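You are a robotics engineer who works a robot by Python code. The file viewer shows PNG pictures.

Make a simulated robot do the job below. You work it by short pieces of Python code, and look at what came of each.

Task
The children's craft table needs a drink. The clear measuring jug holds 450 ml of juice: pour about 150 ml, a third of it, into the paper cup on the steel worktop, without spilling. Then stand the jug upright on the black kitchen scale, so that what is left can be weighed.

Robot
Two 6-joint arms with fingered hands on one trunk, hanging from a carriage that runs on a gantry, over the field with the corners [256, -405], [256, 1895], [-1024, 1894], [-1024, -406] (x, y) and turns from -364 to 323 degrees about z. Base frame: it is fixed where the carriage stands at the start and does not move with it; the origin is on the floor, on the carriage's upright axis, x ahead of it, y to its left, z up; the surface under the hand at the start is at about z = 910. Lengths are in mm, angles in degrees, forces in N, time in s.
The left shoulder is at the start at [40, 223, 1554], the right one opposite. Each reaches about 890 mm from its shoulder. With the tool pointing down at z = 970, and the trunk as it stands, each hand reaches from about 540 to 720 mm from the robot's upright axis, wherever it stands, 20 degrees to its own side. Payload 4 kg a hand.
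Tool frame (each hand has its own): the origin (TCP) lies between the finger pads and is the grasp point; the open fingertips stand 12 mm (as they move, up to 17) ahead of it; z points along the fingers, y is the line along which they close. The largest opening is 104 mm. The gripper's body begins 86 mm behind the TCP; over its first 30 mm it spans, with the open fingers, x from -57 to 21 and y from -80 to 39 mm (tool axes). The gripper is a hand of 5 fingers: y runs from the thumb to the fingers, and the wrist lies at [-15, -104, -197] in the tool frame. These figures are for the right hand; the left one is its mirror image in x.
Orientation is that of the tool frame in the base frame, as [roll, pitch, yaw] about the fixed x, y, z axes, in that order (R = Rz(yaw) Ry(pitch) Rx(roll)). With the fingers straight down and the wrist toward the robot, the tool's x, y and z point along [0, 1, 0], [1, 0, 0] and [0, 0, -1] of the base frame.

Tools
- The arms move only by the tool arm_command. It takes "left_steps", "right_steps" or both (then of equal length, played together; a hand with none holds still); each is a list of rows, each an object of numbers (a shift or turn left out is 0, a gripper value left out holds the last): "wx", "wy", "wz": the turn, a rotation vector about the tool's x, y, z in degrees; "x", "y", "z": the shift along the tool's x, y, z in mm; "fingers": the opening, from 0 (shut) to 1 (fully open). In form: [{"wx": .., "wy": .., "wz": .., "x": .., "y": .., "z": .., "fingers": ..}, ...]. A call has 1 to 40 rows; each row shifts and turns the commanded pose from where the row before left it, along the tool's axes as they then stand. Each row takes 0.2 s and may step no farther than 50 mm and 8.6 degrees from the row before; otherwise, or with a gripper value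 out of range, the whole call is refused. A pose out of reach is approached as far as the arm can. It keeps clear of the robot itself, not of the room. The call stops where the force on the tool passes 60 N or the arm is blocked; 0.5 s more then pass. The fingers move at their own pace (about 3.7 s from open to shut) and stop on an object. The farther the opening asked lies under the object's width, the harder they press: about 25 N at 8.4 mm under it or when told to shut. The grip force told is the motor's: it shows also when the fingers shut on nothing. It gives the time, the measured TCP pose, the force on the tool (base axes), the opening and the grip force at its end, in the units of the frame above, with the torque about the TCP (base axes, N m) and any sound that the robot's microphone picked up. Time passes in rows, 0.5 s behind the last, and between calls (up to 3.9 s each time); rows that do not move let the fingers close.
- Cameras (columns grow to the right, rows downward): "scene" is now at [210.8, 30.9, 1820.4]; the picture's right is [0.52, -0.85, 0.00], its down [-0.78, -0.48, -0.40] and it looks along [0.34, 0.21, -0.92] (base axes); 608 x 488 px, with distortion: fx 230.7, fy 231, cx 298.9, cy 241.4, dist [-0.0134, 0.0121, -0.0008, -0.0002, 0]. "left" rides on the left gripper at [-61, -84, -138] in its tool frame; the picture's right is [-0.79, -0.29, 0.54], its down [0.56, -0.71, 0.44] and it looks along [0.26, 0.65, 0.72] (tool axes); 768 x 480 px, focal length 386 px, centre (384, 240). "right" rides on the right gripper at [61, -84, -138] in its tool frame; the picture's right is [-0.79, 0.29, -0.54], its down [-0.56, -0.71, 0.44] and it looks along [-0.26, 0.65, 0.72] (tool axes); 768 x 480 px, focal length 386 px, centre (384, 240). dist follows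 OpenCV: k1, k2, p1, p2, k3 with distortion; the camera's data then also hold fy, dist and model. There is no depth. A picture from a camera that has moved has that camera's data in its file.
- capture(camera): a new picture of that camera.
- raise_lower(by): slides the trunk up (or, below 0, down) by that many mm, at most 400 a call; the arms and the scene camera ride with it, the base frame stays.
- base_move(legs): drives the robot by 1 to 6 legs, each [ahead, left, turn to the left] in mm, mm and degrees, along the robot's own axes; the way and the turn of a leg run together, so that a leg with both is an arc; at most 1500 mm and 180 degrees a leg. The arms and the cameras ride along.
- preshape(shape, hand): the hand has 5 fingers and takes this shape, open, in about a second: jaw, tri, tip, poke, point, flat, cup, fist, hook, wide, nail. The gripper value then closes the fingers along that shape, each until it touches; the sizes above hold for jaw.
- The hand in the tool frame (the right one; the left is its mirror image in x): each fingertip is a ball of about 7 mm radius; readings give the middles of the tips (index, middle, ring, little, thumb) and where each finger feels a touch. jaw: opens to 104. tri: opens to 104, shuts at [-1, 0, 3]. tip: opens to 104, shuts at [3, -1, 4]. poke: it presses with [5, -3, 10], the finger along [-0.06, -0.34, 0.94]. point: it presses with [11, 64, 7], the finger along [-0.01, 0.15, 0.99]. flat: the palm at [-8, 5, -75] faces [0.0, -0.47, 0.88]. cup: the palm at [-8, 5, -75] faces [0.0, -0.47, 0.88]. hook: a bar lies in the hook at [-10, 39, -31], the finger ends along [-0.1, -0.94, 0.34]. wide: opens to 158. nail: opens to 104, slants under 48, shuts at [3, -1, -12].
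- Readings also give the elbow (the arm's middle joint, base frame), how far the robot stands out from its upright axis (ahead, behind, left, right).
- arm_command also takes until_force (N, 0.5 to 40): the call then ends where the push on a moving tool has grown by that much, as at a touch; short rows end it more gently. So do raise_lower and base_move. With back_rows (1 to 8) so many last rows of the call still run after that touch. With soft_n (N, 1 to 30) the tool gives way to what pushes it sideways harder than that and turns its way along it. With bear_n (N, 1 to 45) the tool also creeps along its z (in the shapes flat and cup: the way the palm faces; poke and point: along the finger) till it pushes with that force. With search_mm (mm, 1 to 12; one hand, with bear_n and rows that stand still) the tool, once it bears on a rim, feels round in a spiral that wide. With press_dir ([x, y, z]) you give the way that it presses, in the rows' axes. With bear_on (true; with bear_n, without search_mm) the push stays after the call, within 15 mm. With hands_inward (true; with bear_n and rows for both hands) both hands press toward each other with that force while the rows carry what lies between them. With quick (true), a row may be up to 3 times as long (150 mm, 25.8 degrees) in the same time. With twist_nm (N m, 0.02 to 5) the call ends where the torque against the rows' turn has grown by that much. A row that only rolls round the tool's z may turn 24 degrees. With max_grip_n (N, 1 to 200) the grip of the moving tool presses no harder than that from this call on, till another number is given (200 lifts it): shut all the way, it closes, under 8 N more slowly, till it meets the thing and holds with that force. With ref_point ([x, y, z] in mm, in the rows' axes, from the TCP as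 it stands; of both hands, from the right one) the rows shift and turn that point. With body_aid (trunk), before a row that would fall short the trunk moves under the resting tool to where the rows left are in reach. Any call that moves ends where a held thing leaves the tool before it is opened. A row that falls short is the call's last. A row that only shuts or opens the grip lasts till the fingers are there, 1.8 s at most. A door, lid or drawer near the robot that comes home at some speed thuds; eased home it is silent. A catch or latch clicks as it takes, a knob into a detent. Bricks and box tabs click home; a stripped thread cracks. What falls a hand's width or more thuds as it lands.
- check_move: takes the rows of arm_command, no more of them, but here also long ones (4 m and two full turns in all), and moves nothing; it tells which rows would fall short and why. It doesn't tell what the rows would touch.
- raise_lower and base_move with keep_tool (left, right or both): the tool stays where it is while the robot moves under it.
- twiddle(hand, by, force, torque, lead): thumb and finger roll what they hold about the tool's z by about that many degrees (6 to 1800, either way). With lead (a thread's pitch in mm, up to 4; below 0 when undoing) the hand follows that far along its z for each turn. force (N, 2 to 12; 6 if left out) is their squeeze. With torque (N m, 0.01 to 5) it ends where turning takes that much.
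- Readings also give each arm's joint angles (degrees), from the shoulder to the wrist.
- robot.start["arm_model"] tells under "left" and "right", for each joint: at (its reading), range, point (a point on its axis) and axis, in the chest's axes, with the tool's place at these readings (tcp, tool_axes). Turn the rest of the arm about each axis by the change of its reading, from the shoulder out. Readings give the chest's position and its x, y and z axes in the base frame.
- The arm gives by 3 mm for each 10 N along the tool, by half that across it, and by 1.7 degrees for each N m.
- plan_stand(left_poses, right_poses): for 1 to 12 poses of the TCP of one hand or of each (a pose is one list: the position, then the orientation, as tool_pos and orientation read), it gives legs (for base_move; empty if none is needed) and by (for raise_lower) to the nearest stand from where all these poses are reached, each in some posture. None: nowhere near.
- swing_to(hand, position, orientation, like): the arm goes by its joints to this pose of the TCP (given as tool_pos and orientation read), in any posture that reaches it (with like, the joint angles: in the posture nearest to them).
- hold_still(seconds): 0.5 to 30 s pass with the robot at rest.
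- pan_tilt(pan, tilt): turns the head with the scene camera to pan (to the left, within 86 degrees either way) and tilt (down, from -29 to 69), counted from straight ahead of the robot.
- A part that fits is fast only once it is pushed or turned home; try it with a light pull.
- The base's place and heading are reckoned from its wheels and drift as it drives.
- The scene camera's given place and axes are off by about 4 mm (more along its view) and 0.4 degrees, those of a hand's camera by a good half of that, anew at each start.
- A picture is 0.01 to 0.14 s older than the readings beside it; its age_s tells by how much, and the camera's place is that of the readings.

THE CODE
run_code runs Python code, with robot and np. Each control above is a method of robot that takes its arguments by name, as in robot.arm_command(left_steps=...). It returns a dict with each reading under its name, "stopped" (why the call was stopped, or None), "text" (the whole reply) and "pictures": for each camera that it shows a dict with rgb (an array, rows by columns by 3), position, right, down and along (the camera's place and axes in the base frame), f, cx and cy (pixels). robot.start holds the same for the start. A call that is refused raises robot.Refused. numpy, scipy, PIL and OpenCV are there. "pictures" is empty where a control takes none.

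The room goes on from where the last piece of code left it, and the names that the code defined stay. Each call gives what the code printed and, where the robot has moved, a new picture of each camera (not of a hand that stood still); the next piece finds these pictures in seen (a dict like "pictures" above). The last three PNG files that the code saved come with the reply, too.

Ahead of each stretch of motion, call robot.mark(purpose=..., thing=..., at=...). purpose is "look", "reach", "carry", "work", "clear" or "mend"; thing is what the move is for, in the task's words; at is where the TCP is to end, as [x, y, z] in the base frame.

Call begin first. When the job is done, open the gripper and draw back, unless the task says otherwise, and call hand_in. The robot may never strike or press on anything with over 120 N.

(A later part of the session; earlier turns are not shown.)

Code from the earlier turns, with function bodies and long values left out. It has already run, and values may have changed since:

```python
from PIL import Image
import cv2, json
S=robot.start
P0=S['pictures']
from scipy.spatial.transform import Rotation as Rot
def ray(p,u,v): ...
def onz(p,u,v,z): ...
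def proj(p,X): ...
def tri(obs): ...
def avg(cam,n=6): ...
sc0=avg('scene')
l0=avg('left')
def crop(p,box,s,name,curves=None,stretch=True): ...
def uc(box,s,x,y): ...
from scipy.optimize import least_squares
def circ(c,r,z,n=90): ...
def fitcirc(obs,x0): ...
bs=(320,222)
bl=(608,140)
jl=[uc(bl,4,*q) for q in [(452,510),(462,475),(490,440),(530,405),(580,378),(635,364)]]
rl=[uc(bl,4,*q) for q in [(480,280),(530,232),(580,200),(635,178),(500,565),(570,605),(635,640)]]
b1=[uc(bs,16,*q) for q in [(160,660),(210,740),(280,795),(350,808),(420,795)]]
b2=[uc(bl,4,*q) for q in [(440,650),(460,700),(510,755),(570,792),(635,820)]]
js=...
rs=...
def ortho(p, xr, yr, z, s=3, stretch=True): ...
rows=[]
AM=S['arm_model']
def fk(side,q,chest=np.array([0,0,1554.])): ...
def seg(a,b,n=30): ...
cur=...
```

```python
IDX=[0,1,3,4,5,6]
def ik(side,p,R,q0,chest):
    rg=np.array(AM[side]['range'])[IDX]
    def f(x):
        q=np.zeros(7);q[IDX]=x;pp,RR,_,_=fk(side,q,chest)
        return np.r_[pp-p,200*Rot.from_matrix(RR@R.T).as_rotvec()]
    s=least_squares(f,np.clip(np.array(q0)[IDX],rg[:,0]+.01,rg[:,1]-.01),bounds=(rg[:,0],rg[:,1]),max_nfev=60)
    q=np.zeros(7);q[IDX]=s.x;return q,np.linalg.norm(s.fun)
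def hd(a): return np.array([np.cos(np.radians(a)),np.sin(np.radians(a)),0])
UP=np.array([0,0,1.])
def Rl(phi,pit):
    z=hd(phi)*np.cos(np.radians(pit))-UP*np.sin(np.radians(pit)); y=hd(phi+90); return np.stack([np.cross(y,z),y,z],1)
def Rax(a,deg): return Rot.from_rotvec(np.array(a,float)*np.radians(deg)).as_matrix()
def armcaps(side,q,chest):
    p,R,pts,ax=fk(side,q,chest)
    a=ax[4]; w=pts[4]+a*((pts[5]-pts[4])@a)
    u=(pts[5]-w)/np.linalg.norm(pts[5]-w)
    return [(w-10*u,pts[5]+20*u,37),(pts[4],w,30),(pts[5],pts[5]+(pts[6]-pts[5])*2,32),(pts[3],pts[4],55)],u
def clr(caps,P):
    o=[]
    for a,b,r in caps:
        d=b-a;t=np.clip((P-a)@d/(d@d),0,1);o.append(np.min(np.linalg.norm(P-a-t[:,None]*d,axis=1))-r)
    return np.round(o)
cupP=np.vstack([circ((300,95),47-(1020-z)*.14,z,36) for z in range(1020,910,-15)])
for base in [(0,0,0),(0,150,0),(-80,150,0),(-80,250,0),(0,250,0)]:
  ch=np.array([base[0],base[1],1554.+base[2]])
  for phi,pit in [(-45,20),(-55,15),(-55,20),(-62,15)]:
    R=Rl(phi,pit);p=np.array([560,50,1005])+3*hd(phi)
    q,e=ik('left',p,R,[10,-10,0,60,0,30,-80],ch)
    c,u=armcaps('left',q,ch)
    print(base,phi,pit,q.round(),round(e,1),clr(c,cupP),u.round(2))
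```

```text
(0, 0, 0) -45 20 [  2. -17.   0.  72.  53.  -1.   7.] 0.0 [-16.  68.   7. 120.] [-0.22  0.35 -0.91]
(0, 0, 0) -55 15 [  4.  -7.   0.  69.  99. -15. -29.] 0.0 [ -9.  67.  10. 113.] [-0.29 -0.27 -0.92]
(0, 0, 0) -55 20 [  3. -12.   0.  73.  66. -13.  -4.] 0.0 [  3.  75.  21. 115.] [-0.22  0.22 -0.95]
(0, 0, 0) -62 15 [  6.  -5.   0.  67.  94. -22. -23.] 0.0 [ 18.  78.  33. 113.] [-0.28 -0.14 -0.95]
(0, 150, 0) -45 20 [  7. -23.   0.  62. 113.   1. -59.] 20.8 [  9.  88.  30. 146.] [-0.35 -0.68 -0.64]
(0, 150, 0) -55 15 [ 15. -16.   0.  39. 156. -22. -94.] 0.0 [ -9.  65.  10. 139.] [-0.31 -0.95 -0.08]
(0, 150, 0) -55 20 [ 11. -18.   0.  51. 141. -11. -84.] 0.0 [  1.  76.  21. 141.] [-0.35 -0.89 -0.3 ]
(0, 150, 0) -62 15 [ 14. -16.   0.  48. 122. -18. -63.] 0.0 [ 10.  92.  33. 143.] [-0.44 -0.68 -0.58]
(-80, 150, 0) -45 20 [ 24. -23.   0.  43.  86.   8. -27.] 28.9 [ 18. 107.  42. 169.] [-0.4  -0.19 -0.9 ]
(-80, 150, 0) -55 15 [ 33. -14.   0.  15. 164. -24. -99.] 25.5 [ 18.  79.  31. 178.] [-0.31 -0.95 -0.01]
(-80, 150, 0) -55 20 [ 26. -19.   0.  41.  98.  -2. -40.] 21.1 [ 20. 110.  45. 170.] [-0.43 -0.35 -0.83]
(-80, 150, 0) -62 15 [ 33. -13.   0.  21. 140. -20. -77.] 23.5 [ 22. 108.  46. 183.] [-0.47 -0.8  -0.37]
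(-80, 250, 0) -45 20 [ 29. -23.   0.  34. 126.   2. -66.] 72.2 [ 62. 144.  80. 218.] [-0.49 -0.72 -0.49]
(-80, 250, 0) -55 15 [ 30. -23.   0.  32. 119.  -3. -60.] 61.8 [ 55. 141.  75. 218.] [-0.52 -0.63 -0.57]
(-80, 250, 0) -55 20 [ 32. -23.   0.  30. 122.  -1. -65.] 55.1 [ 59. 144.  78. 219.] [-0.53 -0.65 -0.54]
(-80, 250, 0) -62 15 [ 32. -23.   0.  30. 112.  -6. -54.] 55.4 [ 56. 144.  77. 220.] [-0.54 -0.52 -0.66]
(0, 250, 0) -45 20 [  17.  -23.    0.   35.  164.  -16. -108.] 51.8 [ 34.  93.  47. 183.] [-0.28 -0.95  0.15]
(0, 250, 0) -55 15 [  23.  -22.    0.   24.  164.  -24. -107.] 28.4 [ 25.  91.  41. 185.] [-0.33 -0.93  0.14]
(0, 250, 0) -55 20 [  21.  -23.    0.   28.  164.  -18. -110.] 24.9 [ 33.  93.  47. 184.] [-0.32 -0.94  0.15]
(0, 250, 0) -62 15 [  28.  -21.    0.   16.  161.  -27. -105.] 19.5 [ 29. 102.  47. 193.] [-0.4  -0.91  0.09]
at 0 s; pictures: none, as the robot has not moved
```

```python
for base in [(0,-100,0),(0,-160,0),(0,-220,0),(-40,-160,0),(40,-160,0)]:
  ch=np.array([base[0],base[1],1554.+base[2]])
  for phi,pit in [(-58,20),(-62,17),(-66,15)]:
    R=Rl(phi,pit);p=np.array([560,50,1005])+3*hd(phi)
    q,e=ik('left',p,R,[10,0,0,60,90,-30,0],ch)
    c,u=armcaps('left',q,ch)
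    print(base,phi,pit,q.round(),round(e,1),clr(c,cupP),u.round(2))
phi,pit=-62,17
R=Rl(phi,pit);p=np.array([560,50,1005])+3*hd(phi)
lip=np.array([560,50,1070])+72*hd(70); lipT=R.T@(lip-p);print(lipT)
for base in [(0,-160),(-150,-160),(-250,-200)]:
  ch=np.array([*base,1554.]);q=[10,0,0,60,90,-30,0]
  for th in [0,30,55,70]:
    RR=Rax(hd(160),th)@R; L=np.array([300,95,1070+max(0,55-th)*1.5])-hd(70)*(18+max(0,55-th))
    q,e=ik('left',L-RR@lipT,RR,q,ch);print(base,th,q.round(),round(e,1),(L-RR@lipT).round())
# right tuck
ch=np.array([0,0,1554.])
R0=Rot.from_euler('xyz',[180,0,90],degrees=True).as_matrix()
for pos in [(380,-200,1150),(330,-200,1200),(350,-150,1100),(300,-180,1100)]:
  for yaw in [45,65,80]:
    for up in [0,25]:
      RR=Rax(UP,yaw)@Rax([0,-1,0],up)@R0
      q,e=ik('right',np.array(pos),RR,S['right_joint angles'],ch);print(pos,yaw,up,q.round(),round(e,1),fk('right',q,ch)[2][3].round())
```

```text
(0, -100, 0) -58 20 [  3.   2.   0.  75.  79. -20.  -4.] 0.0 [ 13.  77.  28. 108.] [-0.21  0.23 -0.95]
(0, -100, 0) -62 17 [  6.   5.   0.  70.  95. -25. -16.] 0.0 [ 21.  78.  35. 108.] [-0.25  0.   -0.97]
(0, -100, 0) -66 15 [  8.   8.   0.  64. 103. -31. -23.] 0.0 [ 34.  83.  47. 109.] [-0.29 -0.11 -0.95]
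(0, -160, 0) -58 20 [  4.  10.   0.  73.  91. -22.  -8.] 0.0 [ 11.  79.  28. 110.] [-0.23  0.16 -0.96]
(0, -160, 0) -62 17 [  7.  13.   0.  66. 105. -28. -20.] 0.0 [ 20.  80.  35. 110.] [-0.28 -0.06 -0.96]
(0, -160, 0) -66 15 [ 10.  14.   0.  59. 112. -35. -26.] 0.0 [ 33.  85.  47. 110.] [-0.31 -0.17 -0.93]
(0, -220, 0) -58 20 [  6.  18.   0.  67. 105. -25. -16.] 0.0 [  9.  82.  28. 116.] [-0.28  0.03 -0.96]
(0, -220, 0) -62 17 [ 10.  19.   0.  59. 116. -33. -26.] 0.0 [ 18.  83.  35. 115.] [-0.32 -0.16 -0.94]
(0, -220, 0) -66 15 [ 14.  20.   0.  50. 120. -41. -31.] 0.0 [ 31.  88.  47. 115.] [-0.35 -0.25 -0.91]
(-40, -160, 0) -58 20 [ 12.  10.   0.  62.  95. -23. -14.] 0.0 [ 10.  81.  28. 115.] [-0.27  0.06 -0.96]
(-40, -160, 0) -62 17 [ 16.  12.   0.  54. 109. -31. -26.] 0.0 [ 18.  83.  35. 116.] [-0.32 -0.16 -0.94]
(-40, -160, 0) -66 15 [ 20.  13.   0.  44. 115. -39. -33.] 0.0 [ 31.  90.  47. 119.] [-0.36 -0.27 -0.89]
(40, -160, 0) -58 20 [ -3.  11.   0.  80.  89. -21.  -6.] 0.0 [ 12.  78.  28. 109.] [-0.22  0.19 -0.96]
(40, -160, 0) -62 17 [ -1.  14.   0.  75. 105. -27. -18.] 0.0 [ 21.  79.  35. 109.] [-0.27 -0.03 -0.96]
(40, -160, 0) -66 15 [  2.  15.   0.  69. 112. -33. -24.] 0.0 [ 33.  83.  47. 108.] [-0.29 -0.13 -0.95]
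[-47.19698439  53.50642743 -67.94535532]
(0, -160) 0 [-49.   6.   0. 123. 100. -20. -22.] 0.0 [ 252.  -44. 1088.]
(0, -160) 30 [-45.  13.   0. 114. 124. -26. -10.] 0.0 [ 254.  -37. 1088.]
(0, -160) 55 [-41.  18.   0. 105. 140. -35.   2.] 0.0 [ 263.  -13. 1093.]
(0, -160) 70 [-41.  20.   0. 106. 145. -37.  14.] 0.0 [ 266.   -4. 1117.]
(-150, -160) 0 [-26.  -3.   0. 114.  62. -27.  11.] 0.0 [ 252.  -44. 1088.]
(-150, -160) 30 [-24.   5.   0. 107.  87. -28.  24.] 0.0 [ 254.  -37. 1088.]
(-150, -160) 55 [-20.  12.   0.  99. 112. -32.  30.] 0.0 [ 263.  -13. 1093.]
(-150, -160) 70 [-21.  14.   0. 100. 118. -33.  41.] 0.0 [ 266.   -4. 1117.]
(-250, -200) 0 [-10.   4.   0. 101.  61. -27.  19.] 0.0 [ 252.  -44. 1088.]
(-250, -200) 30 [ -8.  10.   0.  93.  88. -30.  28.] 0.0 [ 254.  -37. 1088.]
(-250, -200) 55 [ -4.  15.   0.  84. 112. -35.  34.] 0.0 [ 263.  -13. 1093.]
(-250, -200) 70 [ -4.  16.   0.  85. 117. -36.  45.] 0.0 [ 266.   -4. 1117.]
(380, -200, 1150) 45 0 [ -6.   2.   0. 133.  27. -97. -34.] 0.0 [  34. -234. 1209.]
(380, -200, 1150) 45 25 [-23.  25.   0. 133.  55. -52. -34.] 0.0 [ -54. -367. 1254.]
(380, -200, 1150) 65 0 [  -2.    9.    0.  129.   43. -103.  -44.] 0.0 [  59. -278. 1213.]
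(380, -200, 1150) 65 25 [-14.  34.   0. 125.  80. -62. -51.] 0.0 [   0. -417. 1271.]
(380, -200, 1150) 80 0 [   2.   11.    0.  125.   51. -109.  -54.] 0.0 [  83. -288. 1218.]
(380, -200, 1150) 80 25 [ -5.  33.   0. 117.  89. -78. -62.] 0.0 [  44. -410. 1264.]
(330, -200, 1200) 45 0 [  -7.    1.    0.  144.   27. -108.  -29.] 11.7 [  26. -230. 1209.]
(330, -200, 1200) 45 25 [-35.  40.   0. 144.  52. -40. -22.] 7.4 [ -85. -443. 1319.]
(330, -200, 1200) 65 0 [  -7.   16.    0.  144.   50. -105.  -33.] 0.0 [  31. -318. 1222.]
(330, -200, 1200) 65 25 [-27.  55.   0. 139.  84. -42. -42.] 0.0 [ -22. -505. 1364.]
(330, -200, 1200) 80 0 [  -3.   19.    0.  140.   60. -109.  -41.] 0.0 [  55. -336. 1228.]
(330, -200, 1200) 80 25 [-15.  51.   0. 132.  98. -62. -56.] 0.0 [  11. -489. 1336.]
(350, -150, 1100) 45 0 [-13. -15.   0. 129.  14. -91. -48.] 0.0 [  -6. -135. 1223.]
(350, -150, 1100) 45 25 [-26.   6.   0. 130.  49. -57. -49.] 0.0 [ -85. -261. 1234.]
(350, -150, 1100) 65 0 [  -8.   -8.    0.  126.   27. -101.  -58.] 0.0 [  21. -178. 1212.]
(350, -150, 1100) 65 25 [-18.  17.   0. 124.  68. -68. -59.] 0.0 [ -34. -325. 1232.]
(350, -150, 1100) 80 0 [  -4.   -5.    0.  123.   34. -109.  -67.] 0.0 [  45. -194. 1210.]
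(350, -150, 1100) 80 25 [-10.  19.   0. 118.  77. -81. -67.] 0.0 [  12. -335. 1228.]
(300, -180, 1100) 45 0 [-23.  -6.   0. 137.  21. -88. -44.] 0.0 [ -64. -186. 1227.]
(300, -180, 1100) 45 25 [-37.  19.   0. 134.  56. -45. -48.] 0.0 [-134. -334. 1277.]
(300, -180, 1100) 65 0 [-18.   2.   0. 134.  35. -96. -54.] 0.0 [ -37. -236. 1218.]
(300, -180, 1100) 65 25 [-29.  31.   0. 129.  77. -56. -60.] 0.0 [ -77. -398. 1280.]
(300, -180, 1100) 80 0 [ -14.    5.    0.  131.   42. -104.  -63.] 0.0 [ -11. -252. 1214.]
(300, -180, 1100) 80 25 [-20.  31.   0. 123.  86. -71. -69.] 0.0 [ -34. -401. 1267.]
at 0 s; pictures: none, as the robot has not moved
```

```python
last=S
def pose(r,side): return np.array(r[side+'_tool_pos']),Rot.from_euler('xyz',r[side+'_orientation'],degrees=True).as_matrix()
def rows_from(p0,R0,poses):
    rows=[]
    for p,R in poses:
        d=R0.T@(p-p0);w=np.degrees(Rot.from_matrix(R0.T@R).as_rotvec())
        rows.append(dict(x=float(d[0]),y=float(d[1]),z=float(d[2]),wx=float(w[0]),wy=float(w[1]),wz=float(w[2])));p0,R0=p,R
    return rows
def ease(t): return t*t*(3-2*t)
def slerp(R0,R1,t): return R0@Rot.from_rotvec(Rot.from_matrix(R0.T@R1).as_rotvec()*t).as_matrix()
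def line(p0,R0,p1,R1,n): return [(p0+(p1-p0)*ease(t),slerp(R0,R1,ease(t))) for t in np.arange(1,n+1)/n]
p0,R0=pose(last,'right')
Rdown=Rot.from_euler('xyz',[180,0,90],degrees=True).as_matrix()
p1=np.array([360,-215,1140.]);R1=Rax(UP,75)@Rax([0,-1,0],12)@Rdown
def campose(side,p,R):
    sg=1 if side=='right' else -1
    P=P0[side];pp,RR=pose(S,side)
    return dict(position=p+R@np.array([61*sg,-84,-138]),right=R@RR.T@P['right'],down=R@RR.T@P['down'],along=R@RR.T@P['along'],f=385.8,cx=384,cy=240)
print(proj(campose('right',p1,R1),np.array([[300,95,1020],[300,95,910],[560,50,1070],[560,50,910],[528,-42,1000]])))
rows=rows_from(p0,R0,line(p0,R0,p1,R1,15))
print(robot.check_move(right_steps=rows)['text'])
```

```text
[[262.4214045  109.04806153]
 [226.58315793 175.88312525]
 [470.06998362 207.88198469]
 [392.74165872 274.78851105]
 [422.16548652 287.30316921]]
every row is in reach
right fingertips at the last pose, as now bent (base frame): [[364.0, -157.0, 1150.0], [385.0, -161.0, 1149.0], [405.0, -168.0, 1153.0], [426.0, -181.0, 1170.0], [345.0, -271.0, 1126.0]]
at 0 s; pictures: scene
```

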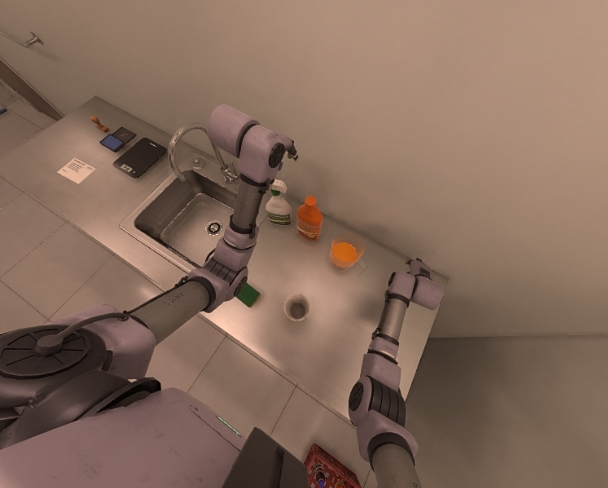

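```python
for yaw in [45,55,62]:
  for up in [0,12]:
    R1=Rax(UP,yaw)@Rax([0,-1,0],up)@Rdown
    for off in [(0,0,0),(-40,-120,0)]:
        print(yaw,up,proj(campose('right',p1+off,R1),np.array([[300,95,1020],[300,95,910],[560,50,1070],[560,50,910],[528,-42,1000]])).round().tolist())
```

```text
45 0 [[100.0, 6.0], [99.0, 103.0], [401.0, 63.0], [335.0, 152.0], [374.0, 171.0]]
45 0 [[134.0, -75.0], [127.0, 23.0], [390.0, -5.0], [332.0, 88.0], [366.0, 90.0]]
45 12 [[72.0, 54.0], [57.0, 151.0], [364.0, 114.0], [300.0, 200.0], [343.0, 212.0]]
45 12 [[107.0, -10.0], [90.0, 80.0], [348.0, 59.0], [295.0, 143.0], [330.0, 141.0]]
55 0 [[176.0, 19.0], [160.0, 105.0], [442.0, 97.0], [369.0, 175.0], [403.0, 195.0]]
55 0 [[218.0, -44.0], [197.0, 40.0], [439.0, 36.0], [375.0, 117.0], [405.0, 120.0]]
55 12 [[148.0, 70.0], [123.0, 154.0], [402.0, 144.0], [335.0, 222.0], [372.0, 235.0]]
55 12 [[187.0, 21.0], [162.0, 97.0], [394.0, 94.0], [337.0, 169.0], [368.0, 168.0]]
62 0 [[222.0, 31.0], [199.0, 110.0], [467.0, 121.0], [390.0, 194.0], [421.0, 213.0]]
62 0 [[267.0, -21.0], [240.0, 54.0], [470.0, 64.0], [402.0, 138.0], [430.0, 142.0]]
62 12 [[193.0, 82.0], [163.0, 160.0], [427.0, 165.0], [356.0, 239.0], [391.0, 252.0]]
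62 12 [[234.0, 42.0], [205.0, 111.0], [423.0, 119.0], [363.0, 189.0], [393.0, 188.0]]
at 0 s; pictures: none, as the robot has not moved
```

```python
R1=Rax(UP,44)@Rax([0,-1,0],14)@Rdown
rows=rows_from(p0,R0,line(p0,R0,p1,R1,12))
c=robot.check_move(right_steps=rows)['text'];print(c)
assert 'every row' in c
robot.mark(purpose='clear',thing='idle right hand, away from the worktop',at=p1.tolist())
last=robot.arm_command(right_steps=rows);print(last['text'])
r1=avg('right')
crop(r1,(240,40,440,280),4,'a.png');crop(r1,(0,0,160,200),5,'b.png')
```

```text
every row is in reach
right fingertips at the last pose, as now bent (base frame): [[394.0, -168.0, 1151.0], [409.0, -182.0, 1151.0], [423.0, -198.0, 1155.0], [434.0, -221.0, 1171.0], [319.0, -255.0, 1124.0]]
clock: 2.9
left_tool_pos: [547.0, 295.9, 1310.7]
left_orientation: [-180.0, 0.0, 90.0]
left_ft_force: [0.2, -0.2, -0.9]
left_moment: [0.0, 0.01, 0.01]
left_grip_width: 103.6
left_grip_force: 0.0
left_shape: jaw
left_fingertips: [[-10.4, 58.3, 2.5], [10.1, 59.4, 4.3], [30.6, 59.4, 0.0], [55.2, 55.1, -18.1], [-0.3, -59.5, 1.8]]
left_joint angles: [29.9, 6.3, 0.0, 114.7, 6.5, -107.5, 2.8]
left_elbow: [237.5, 258.3, 1270.2]
right_tool_pos: [360.4, -215.3, 1142.3]
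right_orientation: [166.0, 0.0, 134.0]
right_ft_force: [-0.3, -0.9, 0.0]
right_moment: [-0.02, -0.01, -0.01]
right_grip_width: 103.7
right_grip_force: 0.1
right_shape: jaw
right_fingertips: [[10.3, 58.3, 3.1], [-10.7, 58.6, 4.7], [-31.2, 59.0, 0.6], [-55.0, 55.1, -18.0], [0.5, -58.9, 1.6]]
right_joint angles: [-21.8, 22.2, 0.0, 136.0, 45.0, -65.3, -27.9]
right_elbow: [-49.4, -352.3, 1248.1]
right joints allow a turn about the tool's z of: [40.0, -70.0]
trunk travel left (down, up): [-727.0, 73.0]
robot x, y, heading: [-0.6, -0.8, 0.1]
stands out: [623.0, 121.0, 359.0, 421.0]
chest position: [-0.1, -0.5, 1554.1]
chest axes: [[1.0, 0.0, -0.0001], [0.0, 1.0, 0.0], [0.0001, 0.0, 1.0]]
head pan, tilt: [31.3, 66.3]
at 3 s; pictures: scene, right, a.png, b.png
```

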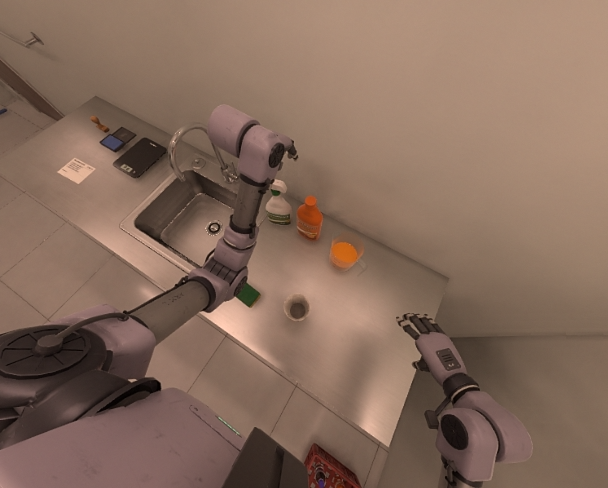

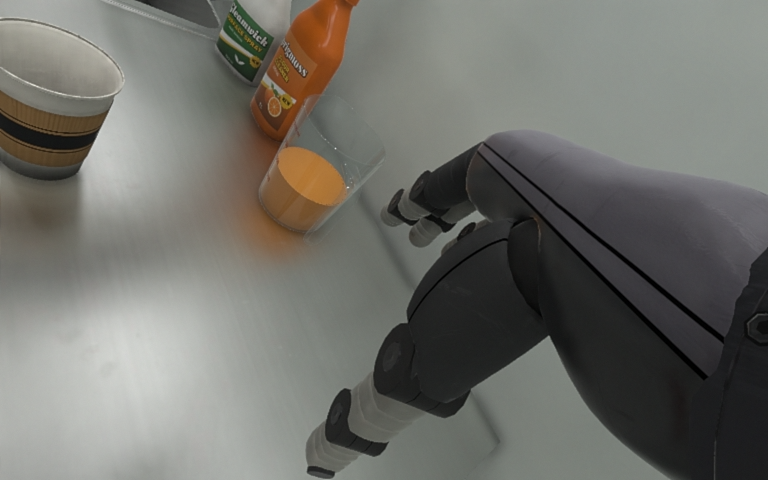

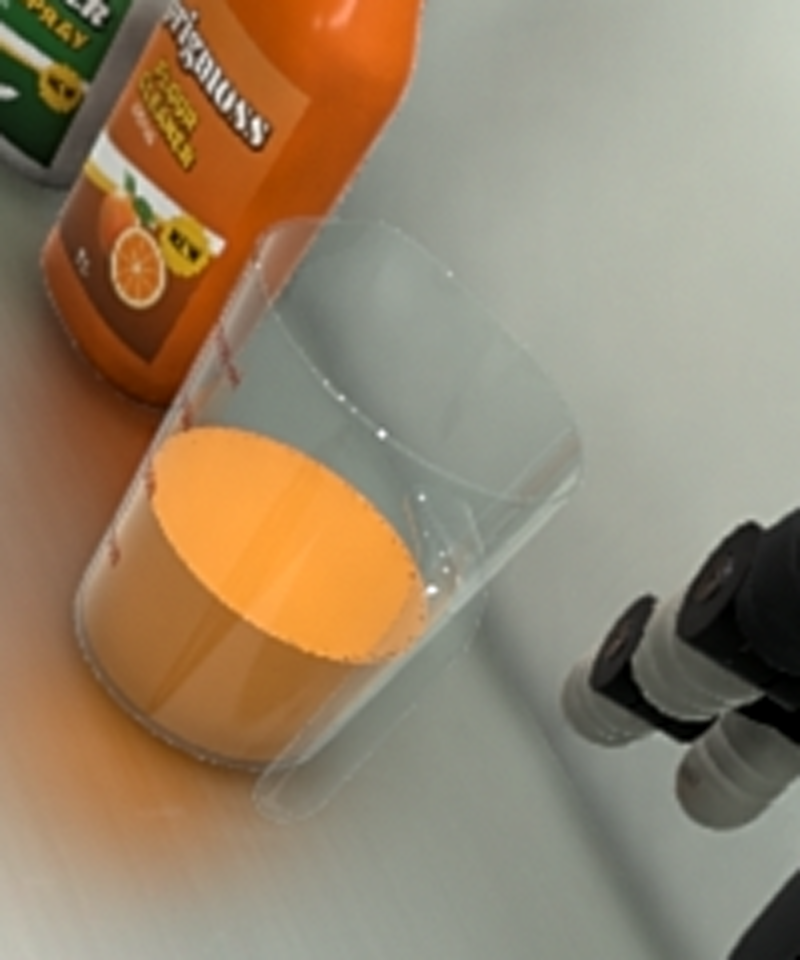

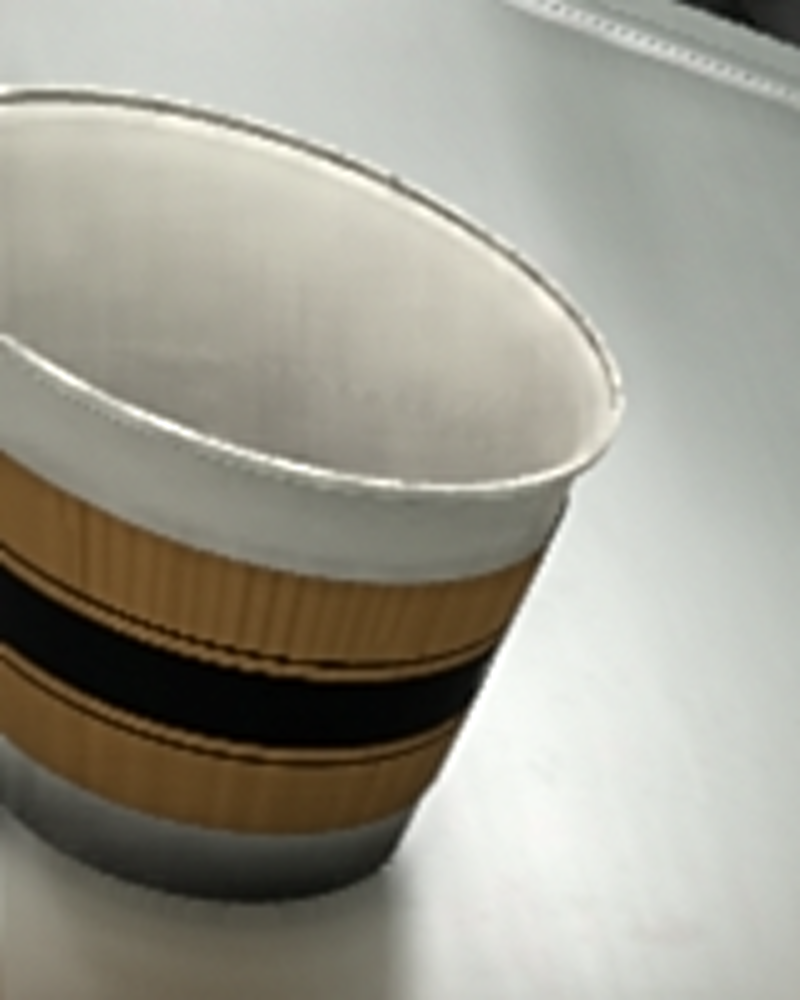

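```python
br=(240,40)
rj=[uc(br,4,*q) for q in [(152,480),(165,445),(210,427),(270,438),(330,470),(385,520),(420,580),(425,620),(400,652),(350,661),(290,645),(230,607),(175,545)]]
rr=[uc(br,4,*q) for q in [(258,265),(275,315),(327,385),(382,434),(450,478),(520,499),(565,494),(584,460),(570,405),(520,335),(450,273)]]
rb=[uc(br,4,*q) for q in [(75,620),(88,665),(120,708),(165,745),(215,767),(250,772)]]
cr=[uc((0,0),5,*q) for q in [(5,88),(80,84),(200,103),(300,133),(400,176),(500,237),(580,310),(620,375),(624,410),(600,457),(540,488),(440,495),(300,476),(180,440),(80,395),(5,348)]]
cb=[uc((0,0),5,*q) for q in [(20,825),(80,865),(160,892),(240,902),(320,894),(370,876)]]
scr=[uc((274,284),16,*q) for q in [(146,360),(165,455),(220,535),(290,588),(370,600),(450,588),(530,515),(578,400),(165,275),(250,180),(370,143)]]
scb=[uc((274,284),16,*q) for q in [(256,425),(290,340),(375,302),(465,335),(505,425),(470,515),(380,555),(290,515)]]
def adj(p,e):
    R=Rot.from_rotvec(np.radians(e[:3])).as_matrix();q=dict(p)
    for k in ['right','down','along']: q[k]=R@p[k]
    q['position']=p['position']+e[3:6];return q
def cres(p,pts,c,r,z):
    o=[]
    for q in pts:
        X=onz(p,*q,z);d=X[:2]-c;n=d/np.linalg.norm(d);Y=np.r_[c+r*n,z]
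        a,b=proj(p,np.array([Y,Y+[-n[1],n[0],0]]));t=(b-a)/np.linalg.norm(b-a);e=np.array(q)-a
        o.append(e[0]*t[1]-e[1]*t[0])
    return o
names='jx jy rb rr zr rj zj cx cy crb crr czr zt lx ly lz'.split()
def F(x):
    jx,jy,rb_,rr_,zr,rj_,zj,cx,cy,crb,crr,czr,zt,lx,ly,lz=x[:16]
    s=adj(sc0,x[16:22]);l=adj(l0,x[22:28]);r=adj(r1,x[28:34]);J=np.array([jx,jy]);C=np.array([cx,cy])
    o=cres(s,js,J,rj_,zj)+cres(l,jl,J,rj_,zj)+cres(r,rj,J,rj_,zj)+cres(s,rs,J,rr_,zr)+cres(l,rl[1:4]+rl[6:],J,rr_,zr)+cres(r,rr,J,rr_,zr)
    o+=cres(s,b1,J,rb_,zt+1)+cres(l,b2,J,rb_,zt+1)+cres(r,rb,J,rb_,zt+1)+cres(r,cr,C,crr,czr)+cres(r,cb,C,crb,zt)+cres(s,scr,C,crr,czr)+cres(s,scb,C,crb,zt+6)
    o+=list(proj(s,[lx,ly,lz])[0]-uc(bs,16,212,172))+list((proj(l,[lx,ly,lz])[0]-uc(bl,4,394,462))/2)
    o=np.array(o)/0.5
    return np.r_[o,x[16:19]/.3,x[19:22]/3,x[22:25]/.17,x[25:28]/1.7,x[28:31]/.17,x[31:34]/1.7,(zt-910)/4]
x0=np.r_[560,50,45,57,1070,52,985,300,95,30,47,1020,910,582,115,1070,np.zeros(18)]
sol=least_squares(F,x0,loss='soft_l1');sd=np.sqrt(np.diag(np.linalg.inv(sol.jac.T@sol.jac)))
for n,v,s in zip(names,sol.x,sd): print(n,round(v,1),round(s,1))
print(sol.x[16:].round(2).reshape(3,6),np.std(sol.fun))
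sA,lA,rA=adj(sc0,sol.x[16:22]),adj(l0,sol.x[22:28]),adj(r1,sol.x[28:34])
print('handle bottom',tri([(sA,*uc(bs,16,595,860)),(rA,*uc(br,4,275,815))]))
print('handle knee',tri([(sA,*uc(bs,16,735,720)),(rA,*uc(br,4,455,600))]))
x=sol.x
crop(rA,(240,40,440,280),4,'a.png',[circ(x[:2],x[2],x[12]),circ(x[:2],x[3],x[4]),circ(x[:2],x[5],x[6]),x[None,13:16]])
sc1=avg('scene');crop(sc1,(385,300,545,488),5,'b.png')
```

```text
jx 561.1 2.6
jy 50.7 1.9
rb 49.5 0.8
rr 58.5 0.4
zr 1055.7 2.1
rj 51.4 0.4
zj 973.6 2.5
cx 298.3 2.5
cy 97.5 2.2
crb 29.4 0.6
crr 45.5 0.3
czr 1021.6 2.3
zt 910.3 2.8
lx 589.1 4.9
ly 111.7 4.5
lz 1057.5 12.6
[[  0.28   0.21   0.02   0.71  -0.21 -16.9 ]
 [  0.15   0.02   0.08   1.72   0.52   0.22]
 [ -0.41   0.1    0.02  -2.64  -0.44   0.73]] 1.0163500166347494
handle bottom (array([528.39977053, -34.10481519, 939.44738792]), [array([ 0.8, -0.4]), array([-2.6, -0.7])])
handle knee (array([ 531.39927263,  -36.53268557, 1041.04386916]), [array([-0.3,  0.1]), array([0.9, 0.3])])
at 3 s; pictures: a.png, b.png
```

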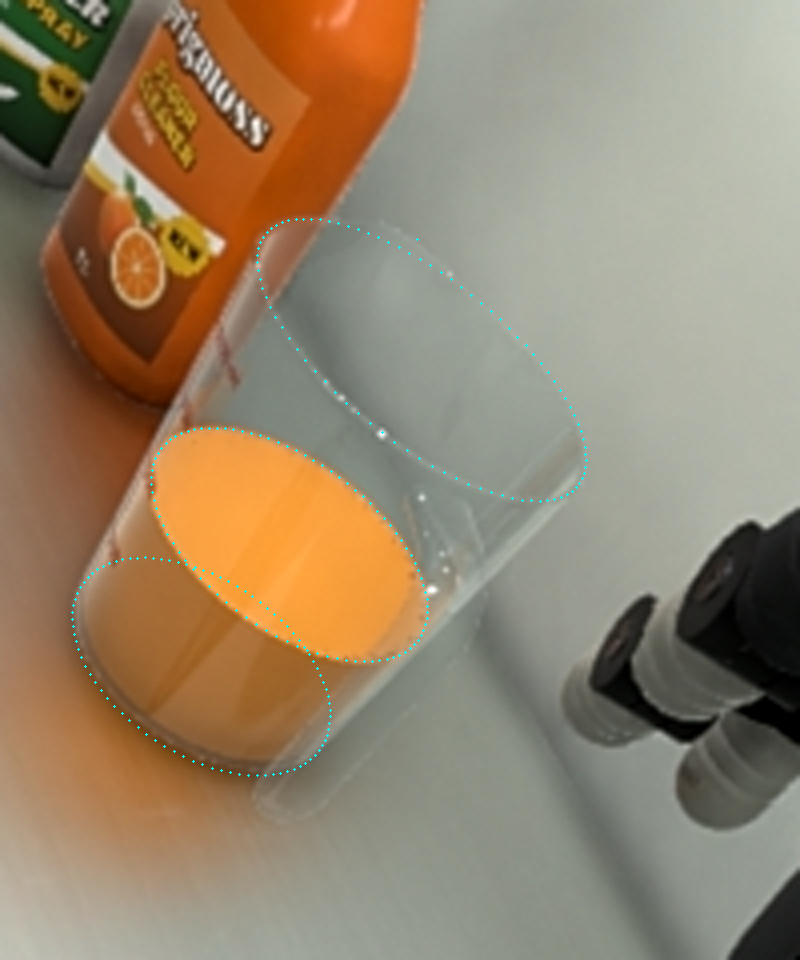

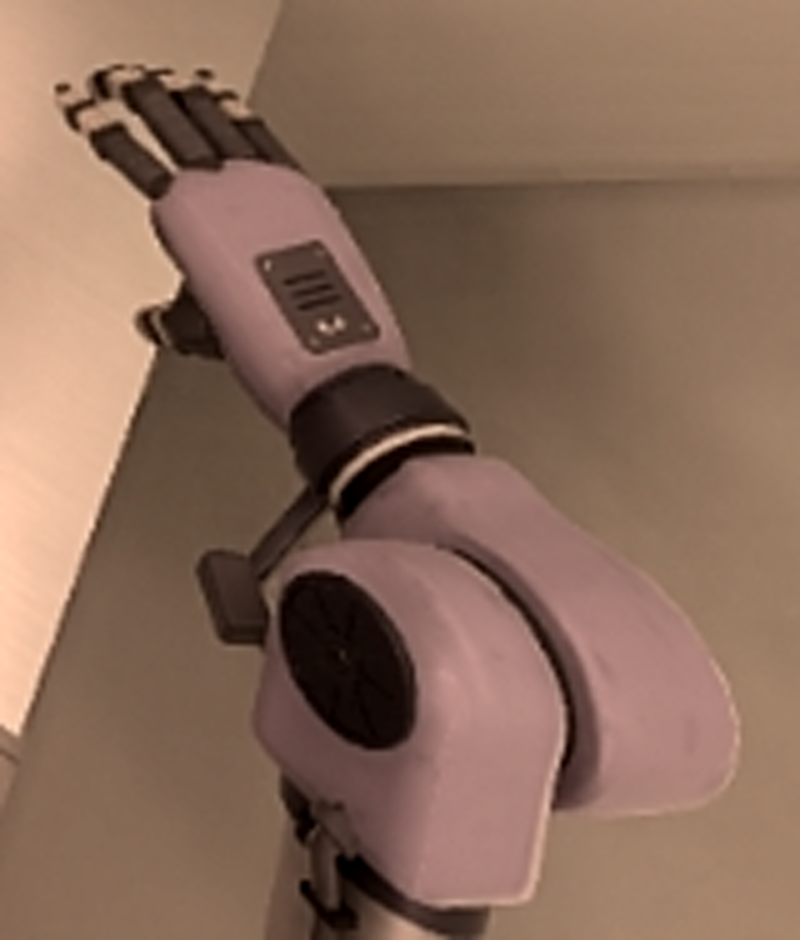

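```python
def ring(c,a,r,n=40):
    a=a/np.linalg.norm(a);e1=np.cross(a,[0.3,0.5,0.8]);e1/=np.linalg.norm(e1);e2=np.cross(a,e1);t=np.linspace(0,2*np.pi,n,endpoint=False)
    return c+r*(np.cos(t)[:,None]*e1+np.sin(t)[:,None]*e2)
q=last['right_joint angles'];p,R,pts,ax=fk('right',q);c,u=armcaps('right',q,np.array([0,0,1554.]))
sB=adj(sc1,sol.x[16:22])
crop(sB,(385,300,545,488),5,'b.png',[ring(pts[5]+30*u,u,37),ring(pts[5]-30*u,u,37),ring(pts[5]-90*u,u,37)])
JUG=np.array([561,51,910.]);CUP=np.array([298.3,97.5,1021.6]);SP=70
cupP=np.vstack([circ(CUP,45.5-(1022-z)*.145,z,36) for z in range(1022,910,-15)])
t=np.linspace(0,2*np.pi,40)
botP=np.vstack([np.stack([598+a*np.sign(np.cos(t))*abs(np.cos(t))**.7,224+b*np.sign(np.sin(t))*abs(np.sin(t))**.7,z+0*t],1) for z,a,b in [(z,31,48) for z in range(915,1100,15)]+[(z,20,20) for z in range(1110,1185,15)]])
phi,pit=-66,14
RG=Rl(phi,pit);PG=JUG+[0,0,77]+2*hd(phi)
for base in [(0,-100),(-30,-100),(-30,-140),(0,0),(0,-50)]:
    ch=np.array([*base,1554.]);q=[10,0,0,60,90,-30,0]
    for back,up in [(0,0),(60,8),(120,50),(160,150)]:
        q,e=ik('left',PG-back*hd(-28)+up*UP,RG,q,ch);c,u=armcaps('left',q,ch);print(base,back,q.round(),round(e,1),clr(c,cupP),clr(c,botP))
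    lipT=RG.T@(JUG+[0,0,146]+68*hd(SP)-PG)
    for th in [0,30,55,70]:
        RR=Rax(hd(160),th)@RG; L=CUP+[0,0,45+max(0,55-th)*.6]-hd(70)*(18+max(0,55-th))
        q,e=ik('left',L-RR@lipT,RR,q,ch);c,u=armcaps('left',q,ch);print('   pour',th,q.round(),round(e,1),(L-RR@lipT).round(),clr(c,cupP))
```

```text
(0, -100) 0 [ 12.   8.   0.  54. 115. -34. -35.] 0.0 [ 35.  75.  47. 102.] [117. 128.  74. 301.]
(0, -100) 60 [  1.  12.   0.  69. 113. -33. -28.] 0.0 [ 34.  82.  41. 136.] [173. 183. 112. 360.]
(0, -100) 120 [-12.  18.   0.  89. 109. -28. -15.] 0.0 [ 67. 117.  47. 205.] [237. 244. 160. 429.]
(0, -100) 160 [-25.  27.   0. 116.  84. -19.  19.] 0.0 [150. 195. 115. 286.] [290. 311. 201. 493.]
   pour 0 [-41.   0.   0. 106. 113. -30. -41.] 0.0 [ 251.  -37. 1031.] [141. 150.  61. 334.]
   pour 30 [-39.   3.   0. 102. 123. -37. -18.] 0.0 [ 253.  -32. 1057.] [133. 141.  58. 324.]
   pour 55 [-38.   7.   0.  99. 133. -42.  -0.] 0.0 [ 260.  -10. 1084.] [130. 138.  53. 319.]
   pour 70 [-39.   7.   0. 101. 137. -44.  12.] 0.0 [ 263.   -3. 1108.] [134. 143.  61. 325.]
(-30, -100) 0 [ 21.   8.   0.  40. 120. -37. -42.] 0.0 [ 33.  80.  47. 110.] [114. 125.  74. 293.]
(-30, -100) 60 [  6.  12.   0.  62. 113. -34. -29.] 0.0 [ 34.  82.  41. 136.] [172. 183. 112. 358.]
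(-30, -100) 120 [ -7.  17.   0.  85. 106. -29. -13.] 0.0 [ 67. 116.  47. 201.] [238. 245. 160. 430.]
(-30, -100) 160 [-20.  24.   0. 112.  81. -23.  22.] 0.0 [151. 193. 115. 277.] [289. 312. 201. 494.]
   pour 0 [-38.  -1.   0. 106. 106. -29. -34.] 0.0 [ 251.  -37. 1031.] [143. 153.  61. 336.]
   pour 30 [-36.   3.   0. 101. 118. -36. -13.] 0.0 [ 253.  -32. 1057.] [134. 143.  58. 326.]
   pour 55 [-34.   6.   0.  99. 130. -41.   4.] 0.0 [ 260.  -10. 1084.] [131. 140.  53. 322.]
   pour 70 [-35.   6.   0. 101. 134. -42.  16.] 0.0 [ 263.   -3. 1108.] [135. 145.  61. 327.]
(-30, -140) 0 [ 24.  12.   0.  34. 123. -42. -44.] 0.0 [ 32.  81.  47. 112.] [113. 124.  74. 287.]
(-30, -140) 60 [  8.  16.   0.  58. 119. -37. -32.] 0.0 [ 33.  83.  41. 134.] [171. 182. 112. 354.]
(-30, -140) 120 [ -6.  23.   0.  81. 116. -31. -18.] 0.0 [ 66. 119.  47. 202.] [235. 243. 160. 427.]
(-30, -140) 160 [-20.  34.   0. 109.  99. -19.  12.] 0.0 [149. 200. 115. 292.] [291. 308. 201. 490.]
   pour 0 [-38.   7.   0. 105. 117. -27. -37.] 0.0 [ 251.  -37. 1031.] [142. 152.  61. 336.]
   pour 30 [-35.  10.   0. 100. 128. -35. -16.] 0.0 [ 253.  -32. 1057.] [133. 142.  58. 325.]
   pour 55 [-34.  13.   0.  97. 139. -41.   1.] 0.0 [ 260.  -10. 1084.] [130. 139.  53. 320.]
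   pour 70 [-35.  14.   0.  99. 143. -43.  13.] 0.0 [ 263.   -3. 1108.] [134. 144.  61. 326.]
(0, 0) 0 [ 11.  -2.   0.  55. 108. -28. -37.] 0.0 [ 34.  79.  47. 109.] [116. 127.  74. 300.]
(0, 0) 60 [ -0.   0.   0.  73. 100. -28. -25.] 0.0 [ 35.  81.  41. 140.] [174. 184. 112. 363.]
(0, 0) 120 [-13.   2.   0.  94.  86. -28.  -8.] 0.0 [ 69. 113.  47. 199.] [241. 248. 160. 433.]
(0, 0) 160 [-24.   1.   0. 119.  60. -32.  21.] 0.0 [151. 194. 115. 257.] [290. 312. 201. 492.]
   pour 0 [-42. -19.   0. 103.  98. -36. -44.] 0.0 [ 251.  -37. 1031.] [140. 148.  61. 331.]
   pour 30 [-39. -15.   0. 100. 106. -41. -19.] 0.0 [ 253.  -32. 1057.] [133. 140.  58. 322.]
   pour 55 [-38. -11.   0.  99. 114. -45.   2.] 0.0 [ 260.  -10. 1084.] [130. 139.  53. 318.]
   pour 70 [-39. -12.   0. 101. 117. -47.  14.] 0.0 [ 263.   -3. 1108.] [134. 144.  61. 324.]
(0, -50) 0 [ 11.   3.   0.  56. 111. -31. -35.] 0.0 [ 35.  76.  47. 104.] [117. 128.  74. 302.]
(0, -50) 60 [ -0.   6.   0.  72. 106. -30. -26.] 0.0 [ 35.  81.  41. 138.] [174. 184. 112. 362.]
(0, -50) 120 [-13.  10.   0.  92.  96. -27. -10.] 0.0 [ 68. 114.  47. 201.] [240. 247. 160. 432.]
(0, -50) 160 [-24.  14.   0. 118.  69. -26.  23.] 0.0 [151. 192. 115. 268.] [289. 313. 201. 494.]
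   pour 0 [-42. -10.   0. 105. 103. -33. -41.] 0.0 [ 251.  -37. 1031.] [141. 150.  61. 333.]
   pour 30 [-39.  -6.   0. 102. 113. -39. -17.] 0.0 [ 253.  -32. 1057.] [133. 141.  58. 324.]
   pour 55 [-38.  -2.   0. 100. 123. -43.   2.] 0.0 [ 260.  -10. 1084.] [130. 139.  53. 319.]
   pour 70 [-39.  -3.   0. 102. 126. -45.  14.] 0.0 [ 263.   -3. 1108.] [134. 144.  61. 325.]
at 3 s; pictures: b.png
```

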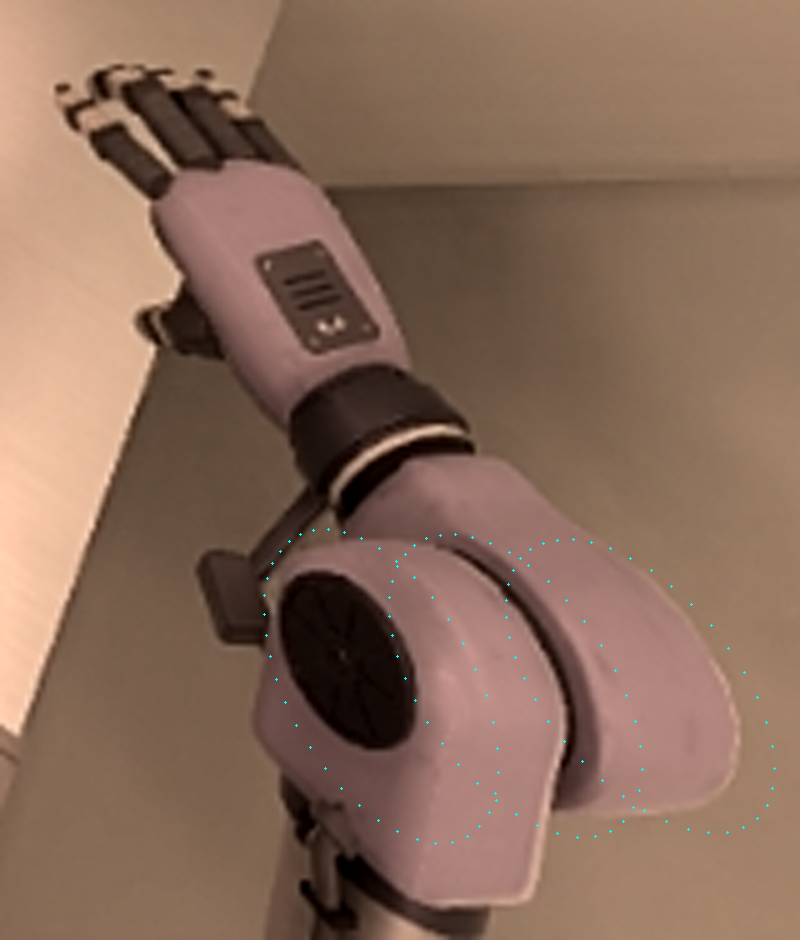

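```python
def handcaps(p,R):
    c=[]
    for x in [-11,10,31,55]:
        c+=[((x,26,-70),(x,70,-50),13),((x,70,-50),(x,87,-14),10)]
    for x in [-3,18,40]: c+=[((x,22,-72),(x*.6+6,-40,-115),22)]
    c+=[((0,-40,-90),(0,-65,-55),18),((0,-65,-55),(0,-85,-14),12),((-61,-84,-138),(-62,-86,-145),30)]
    return [(p+R@np.array(a,float),p+R@np.array(b,float),r) for a,b,r in c]
def jugpts(J,sp):
    o=[circ(J,49.5+9*h/146,J[2]+h,48) for h in np.linspace(0,146,15)]
    o.append(np.array([J+hd(sp)*r+UP*h for r,h in [(69,146),(64,136),(60,126)]]))
    o.append(np.array([J-hd(sp)*r+UP*h+hd(sp+90)*w for w in (-8,8) for r,h in [(70,135),(85,135),(98,130),(98,100),(98,70),(96,30)]]))
    return np.vstack(o)
jugP=jugpts(JUG,SP)
sprayP=botP+[0,118,10]
def bez(P,t):
    P=[np.array(a,float) for a in P]
    while len(P)>1: P=[a+(b-a)*t for a,b in zip(P,P[1:])]
    return P[0]
p0,R0=pose(last,'left')
PRE=PG-100*hd(-28)+25*UP
n=20
poses=[(bez([p0,p0+[-90,-50,-20],PRE-45*hd(-28)+90*UP,PRE],ease(t)),slerp(R0,RG,ease(t))) for t in np.arange(1,n+1)/n]
ch=np.array(last['chest position']);q=last['left_joint angles']
for p,R in poses+[(PG-b*hd(-28)+25*UP*(b/100)**2,RG) for b in (80,60,40,20,0)]:
    q,e=ik('left',p,R,q,ch);c,u=armcaps('left',q,ch);h=handcaps(p,R)
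    print(p.round(),q.round(),round(e,1),'cup',clr(c+h,cupP).min(),'bot',clr(c+h,botP).min(),'spray',clr(c+h,sprayP).min(),'jug',clr(h,jugP).min())
rows=rows_from(p0,R0,poses);print(robot.check_move(left_steps=rows)['text'])
```

```text
[ 545.  295. 1310.] [  29.    6.    0.  115.    7. -108.    3.] 0.0 cup 226.0 bot 152.0 spray 135.0 jug 310.0
[ 540.  292. 1309.] [  28.    7.    0.  117.    9. -107.    5.] 0.0 cup 225.0 bot 150.0 spray 132.0 jug 308.0
[ 531.  286. 1305.] [  26.    8.    0.  120.   11. -107.    9.] 0.0 cup 224.0 bot 146.0 spray 126.0 jug 303.0
[ 521.  278. 1299.] [  23.    9.    0.  122.   14. -106.   13.] 0.0 cup 224.0 bot 140.0 spray 119.0 jug 295.0
[ 510.  267. 1290.] [  19.   10.    0.  126.   17. -103.   17.] 0.0 cup 225.0 bot 131.0 spray 106.0 jug 284.0
[ 498.  254. 1277.] [ 15.  10.   0. 128.  19. -99.  22.] 0.0 cup 229.0 bot 116.0 spray 89.0 jug 269.0
[ 487.  239. 1260.] [  9.  10.   0. 130.  20. -94.  25.] 0.0 cup 233.0 bot 96.0 spray 72.0 jug 250.0
[ 477.  222. 1239.] [  3.   8.   0. 131.  21. -87.  28.] 0.0 cup 233.0 bot 72.0 spray 59.0 jug 227.0
[ 468.  204. 1214.] [ -2.   6.   0. 130.  22. -79.  29.] 0.0 cup 203.0 bot 48.0 spray 59.0 jug 201.0
[ 462.  185. 1188.] [ -7.   3.   0. 128.  24. -70.  29.] 0.0 cup 170.0 bot 32.0 spray 74.0 jug 171.0
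[ 457.  167. 1160.] [-11.   1.   0. 125.  26. -62.  27.] 0.0 cup 138.0 bot 33.0 spray 75.0 jug 139.0
[ 455.  150. 1132.] [-13.  -1.   0. 120.  30. -53.  25.] 0.0 cup 107.0 bot 30.0 spray 84.0 jug 108.0
[ 455.  135. 1106.] [-14.  -2.   0. 115.  36. -46.  22.] 0.0 cup 80.0 bot 30.0 spray 94.0 jug 80.0
[ 457.  123. 1081.] [-15.  -2.   0. 109.  44. -39.  17.] 0.0 cup 57.0 bot 33.0 spray 103.0 jug 58.0
[ 460.  113. 1060.] [-14.  -2.   0. 103.  54. -34.  11.] 0.0 cup 40.0 bot 33.0 spray 110.0 jug 40.0
[ 463.  106. 1043.] [-13.  -1.   0.  98.  64. -31.   4.] 0.0 cup 32.0 bot 34.0 spray 115.0 jug 30.0
[ 467.  101. 1029.] [-11.  -0.   0.  93.  75. -29.  -3.] 0.0 cup 31.0 bot 35.0 spray 119.0 jug 27.0
[ 470.   98. 1020.] [-10.   1.   0.  88.  85. -28. -10.] 0.0 cup 33.0 bot 34.0 spray 121.0 jug 25.0
[ 473.   97. 1014.] [ -9.   1.   0.  85.  92. -28. -15.] 0.0 cup 33.0 bot 34.0 spray 122.0 jug 25.0
[ 474.   96. 1012.] [ -8.   2.   0.  84.  94. -28. -17.] 0.0 cup 33.0 bot 34.0 spray 122.0 jug 25.0
[ 491.   87. 1003.] [ -4.   1.   0.  79.  97. -28. -21.] 0.0 cup 41.0 bot 29.0 spray 123.0 jug 16.0
[509.  77. 996.] [ -1.   0.   0.  73.  99. -28. -25.] 0.0 cup 35.0 bot 23.0 spray 125.0 jug 10.0
[526.  68. 991.] [  3.  -1.   0.  67. 102. -28. -29.] 0.0 cup 32.0 bot 18.0 spray 131.0 jug 9.0
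[544.  59. 988.] [  7.  -1.   0.  61. 105. -28. -33.] 0.0 cup 31.0 bot 21.0 spray 138.0 jug 6.0
[562.  49. 987.] [ 12.  -2.   0.  55. 108. -28. -37.] 0.0 cup 34.0 bot 29.0 spray 146.0 jug -6.0
every row is in reach
left fingertips at the last pose, as now bent (base frame): [[530.0, 115.0, 1022.0], [529.0, 119.0, 1002.0], [525.0, 127.0, 982.0], [512.0, 147.0, 963.0], [421.0, 71.0, 1012.0]]
at 3 s; pictures: scene
```

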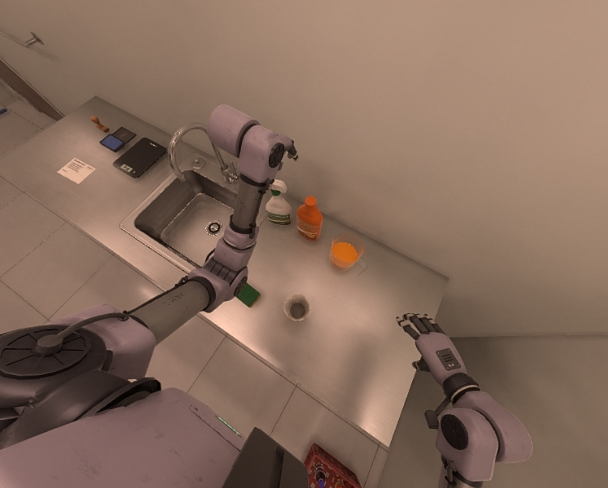

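```python
robot.mark(purpose='reach',thing='clear measuring jug',at=PG.round(1).tolist())
last=robot.preshape(shape='wide',hand='left');print(last['left_fingertips'],last['left_grip_width'])
p0,R0=pose(last,'left');n=23
poses=[(bez([p0,p0+[-95,-50,-20],PRE-48*hd(-28)+95*UP,PRE],ease(t)),slerp(R0,RG,ease(t))) for t in np.arange(1,n+1)/n]
last=robot.arm_command(left_steps=rows_from(p0,R0,poses));print(last['text'])
l2=avg('left');r2=avg('right');s2=avg('scene')
crop(s2,(240,180,400,340),6,'a.png');crop(r2,(0,0,420,280),3,'b.png')
```

```text
[[-14.9, 83.6, -15.8], [10.3, 84.1, -15.0], [33.9, 84.2, -17.6], [59.1, 74.7, -35.3], [-0.3, -84.1, -12.3]] 146.8
clock: 8.8
left_tool_pos: [473.2, 97.3, 1012.7]
left_orientation: [179.5, 75.8, 113.4]
left_ft_force: [0.7, 0.1, -0.1]
left_moment: [0.0, 0.01, 0.02]
left_grip_width: 157.1
left_grip_force: 0.1
left_shape: wide
left_fingertips: [[-13.8, 84.8, -17.3], [10.2, 85.7, -16.1], [33.9, 84.6, -19.1], [59.5, 78.1, -39.6], [-0.3, -84.1, -12.3]]
left_joint angles: [-8.1, 1.8, 0.0, 84.3, 93.8, -27.8, -17.0]
left_elbow: [20.9, 234.8, 1207.2]
right_tool_pos: [360.9, -215.3, 1142.0]
right_orientation: [166.0, -0.1, 134.0]
right_ft_force: [0.1, 0.3, 0.1]
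right_moment: [0.02, 0.02, 0.0]
right_grip_width: 103.7
right_grip_force: 0.1
right_shape: jaw
right_fingertips: [[10.3, 58.3, 3.1], [-10.7, 58.6, 4.7], [-31.2, 59.0, 0.6], [-55.0, 55.1, -18.0], [0.5, -58.9, 1.6]]
right_joint angles: [-21.7, 22.1, 0.0, 135.9, 45.0, -65.3, -27.9]
right_elbow: [-49.3, -352.0, 1250.9]
left joints allow a turn about the tool's z of: [0.0, 0.0]
trunk travel left (down, up): [-727.0, 73.0]
robot x, y, heading: [-0.6, -0.8, 0.1]
stands out: [557.0, 120.0, 284.0, 420.0]
chest position: [0.1, -0.6, 1554.1]
chest axes: [[1.0, 0.0, 0.0001], [0.0, 1.0, -0.0001], [-0.0001, 0.0001, 1.0]]
head pan, tilt: [31.3, 66.3]
at 9 s; pictures: scene, left, a.png, b.png
```

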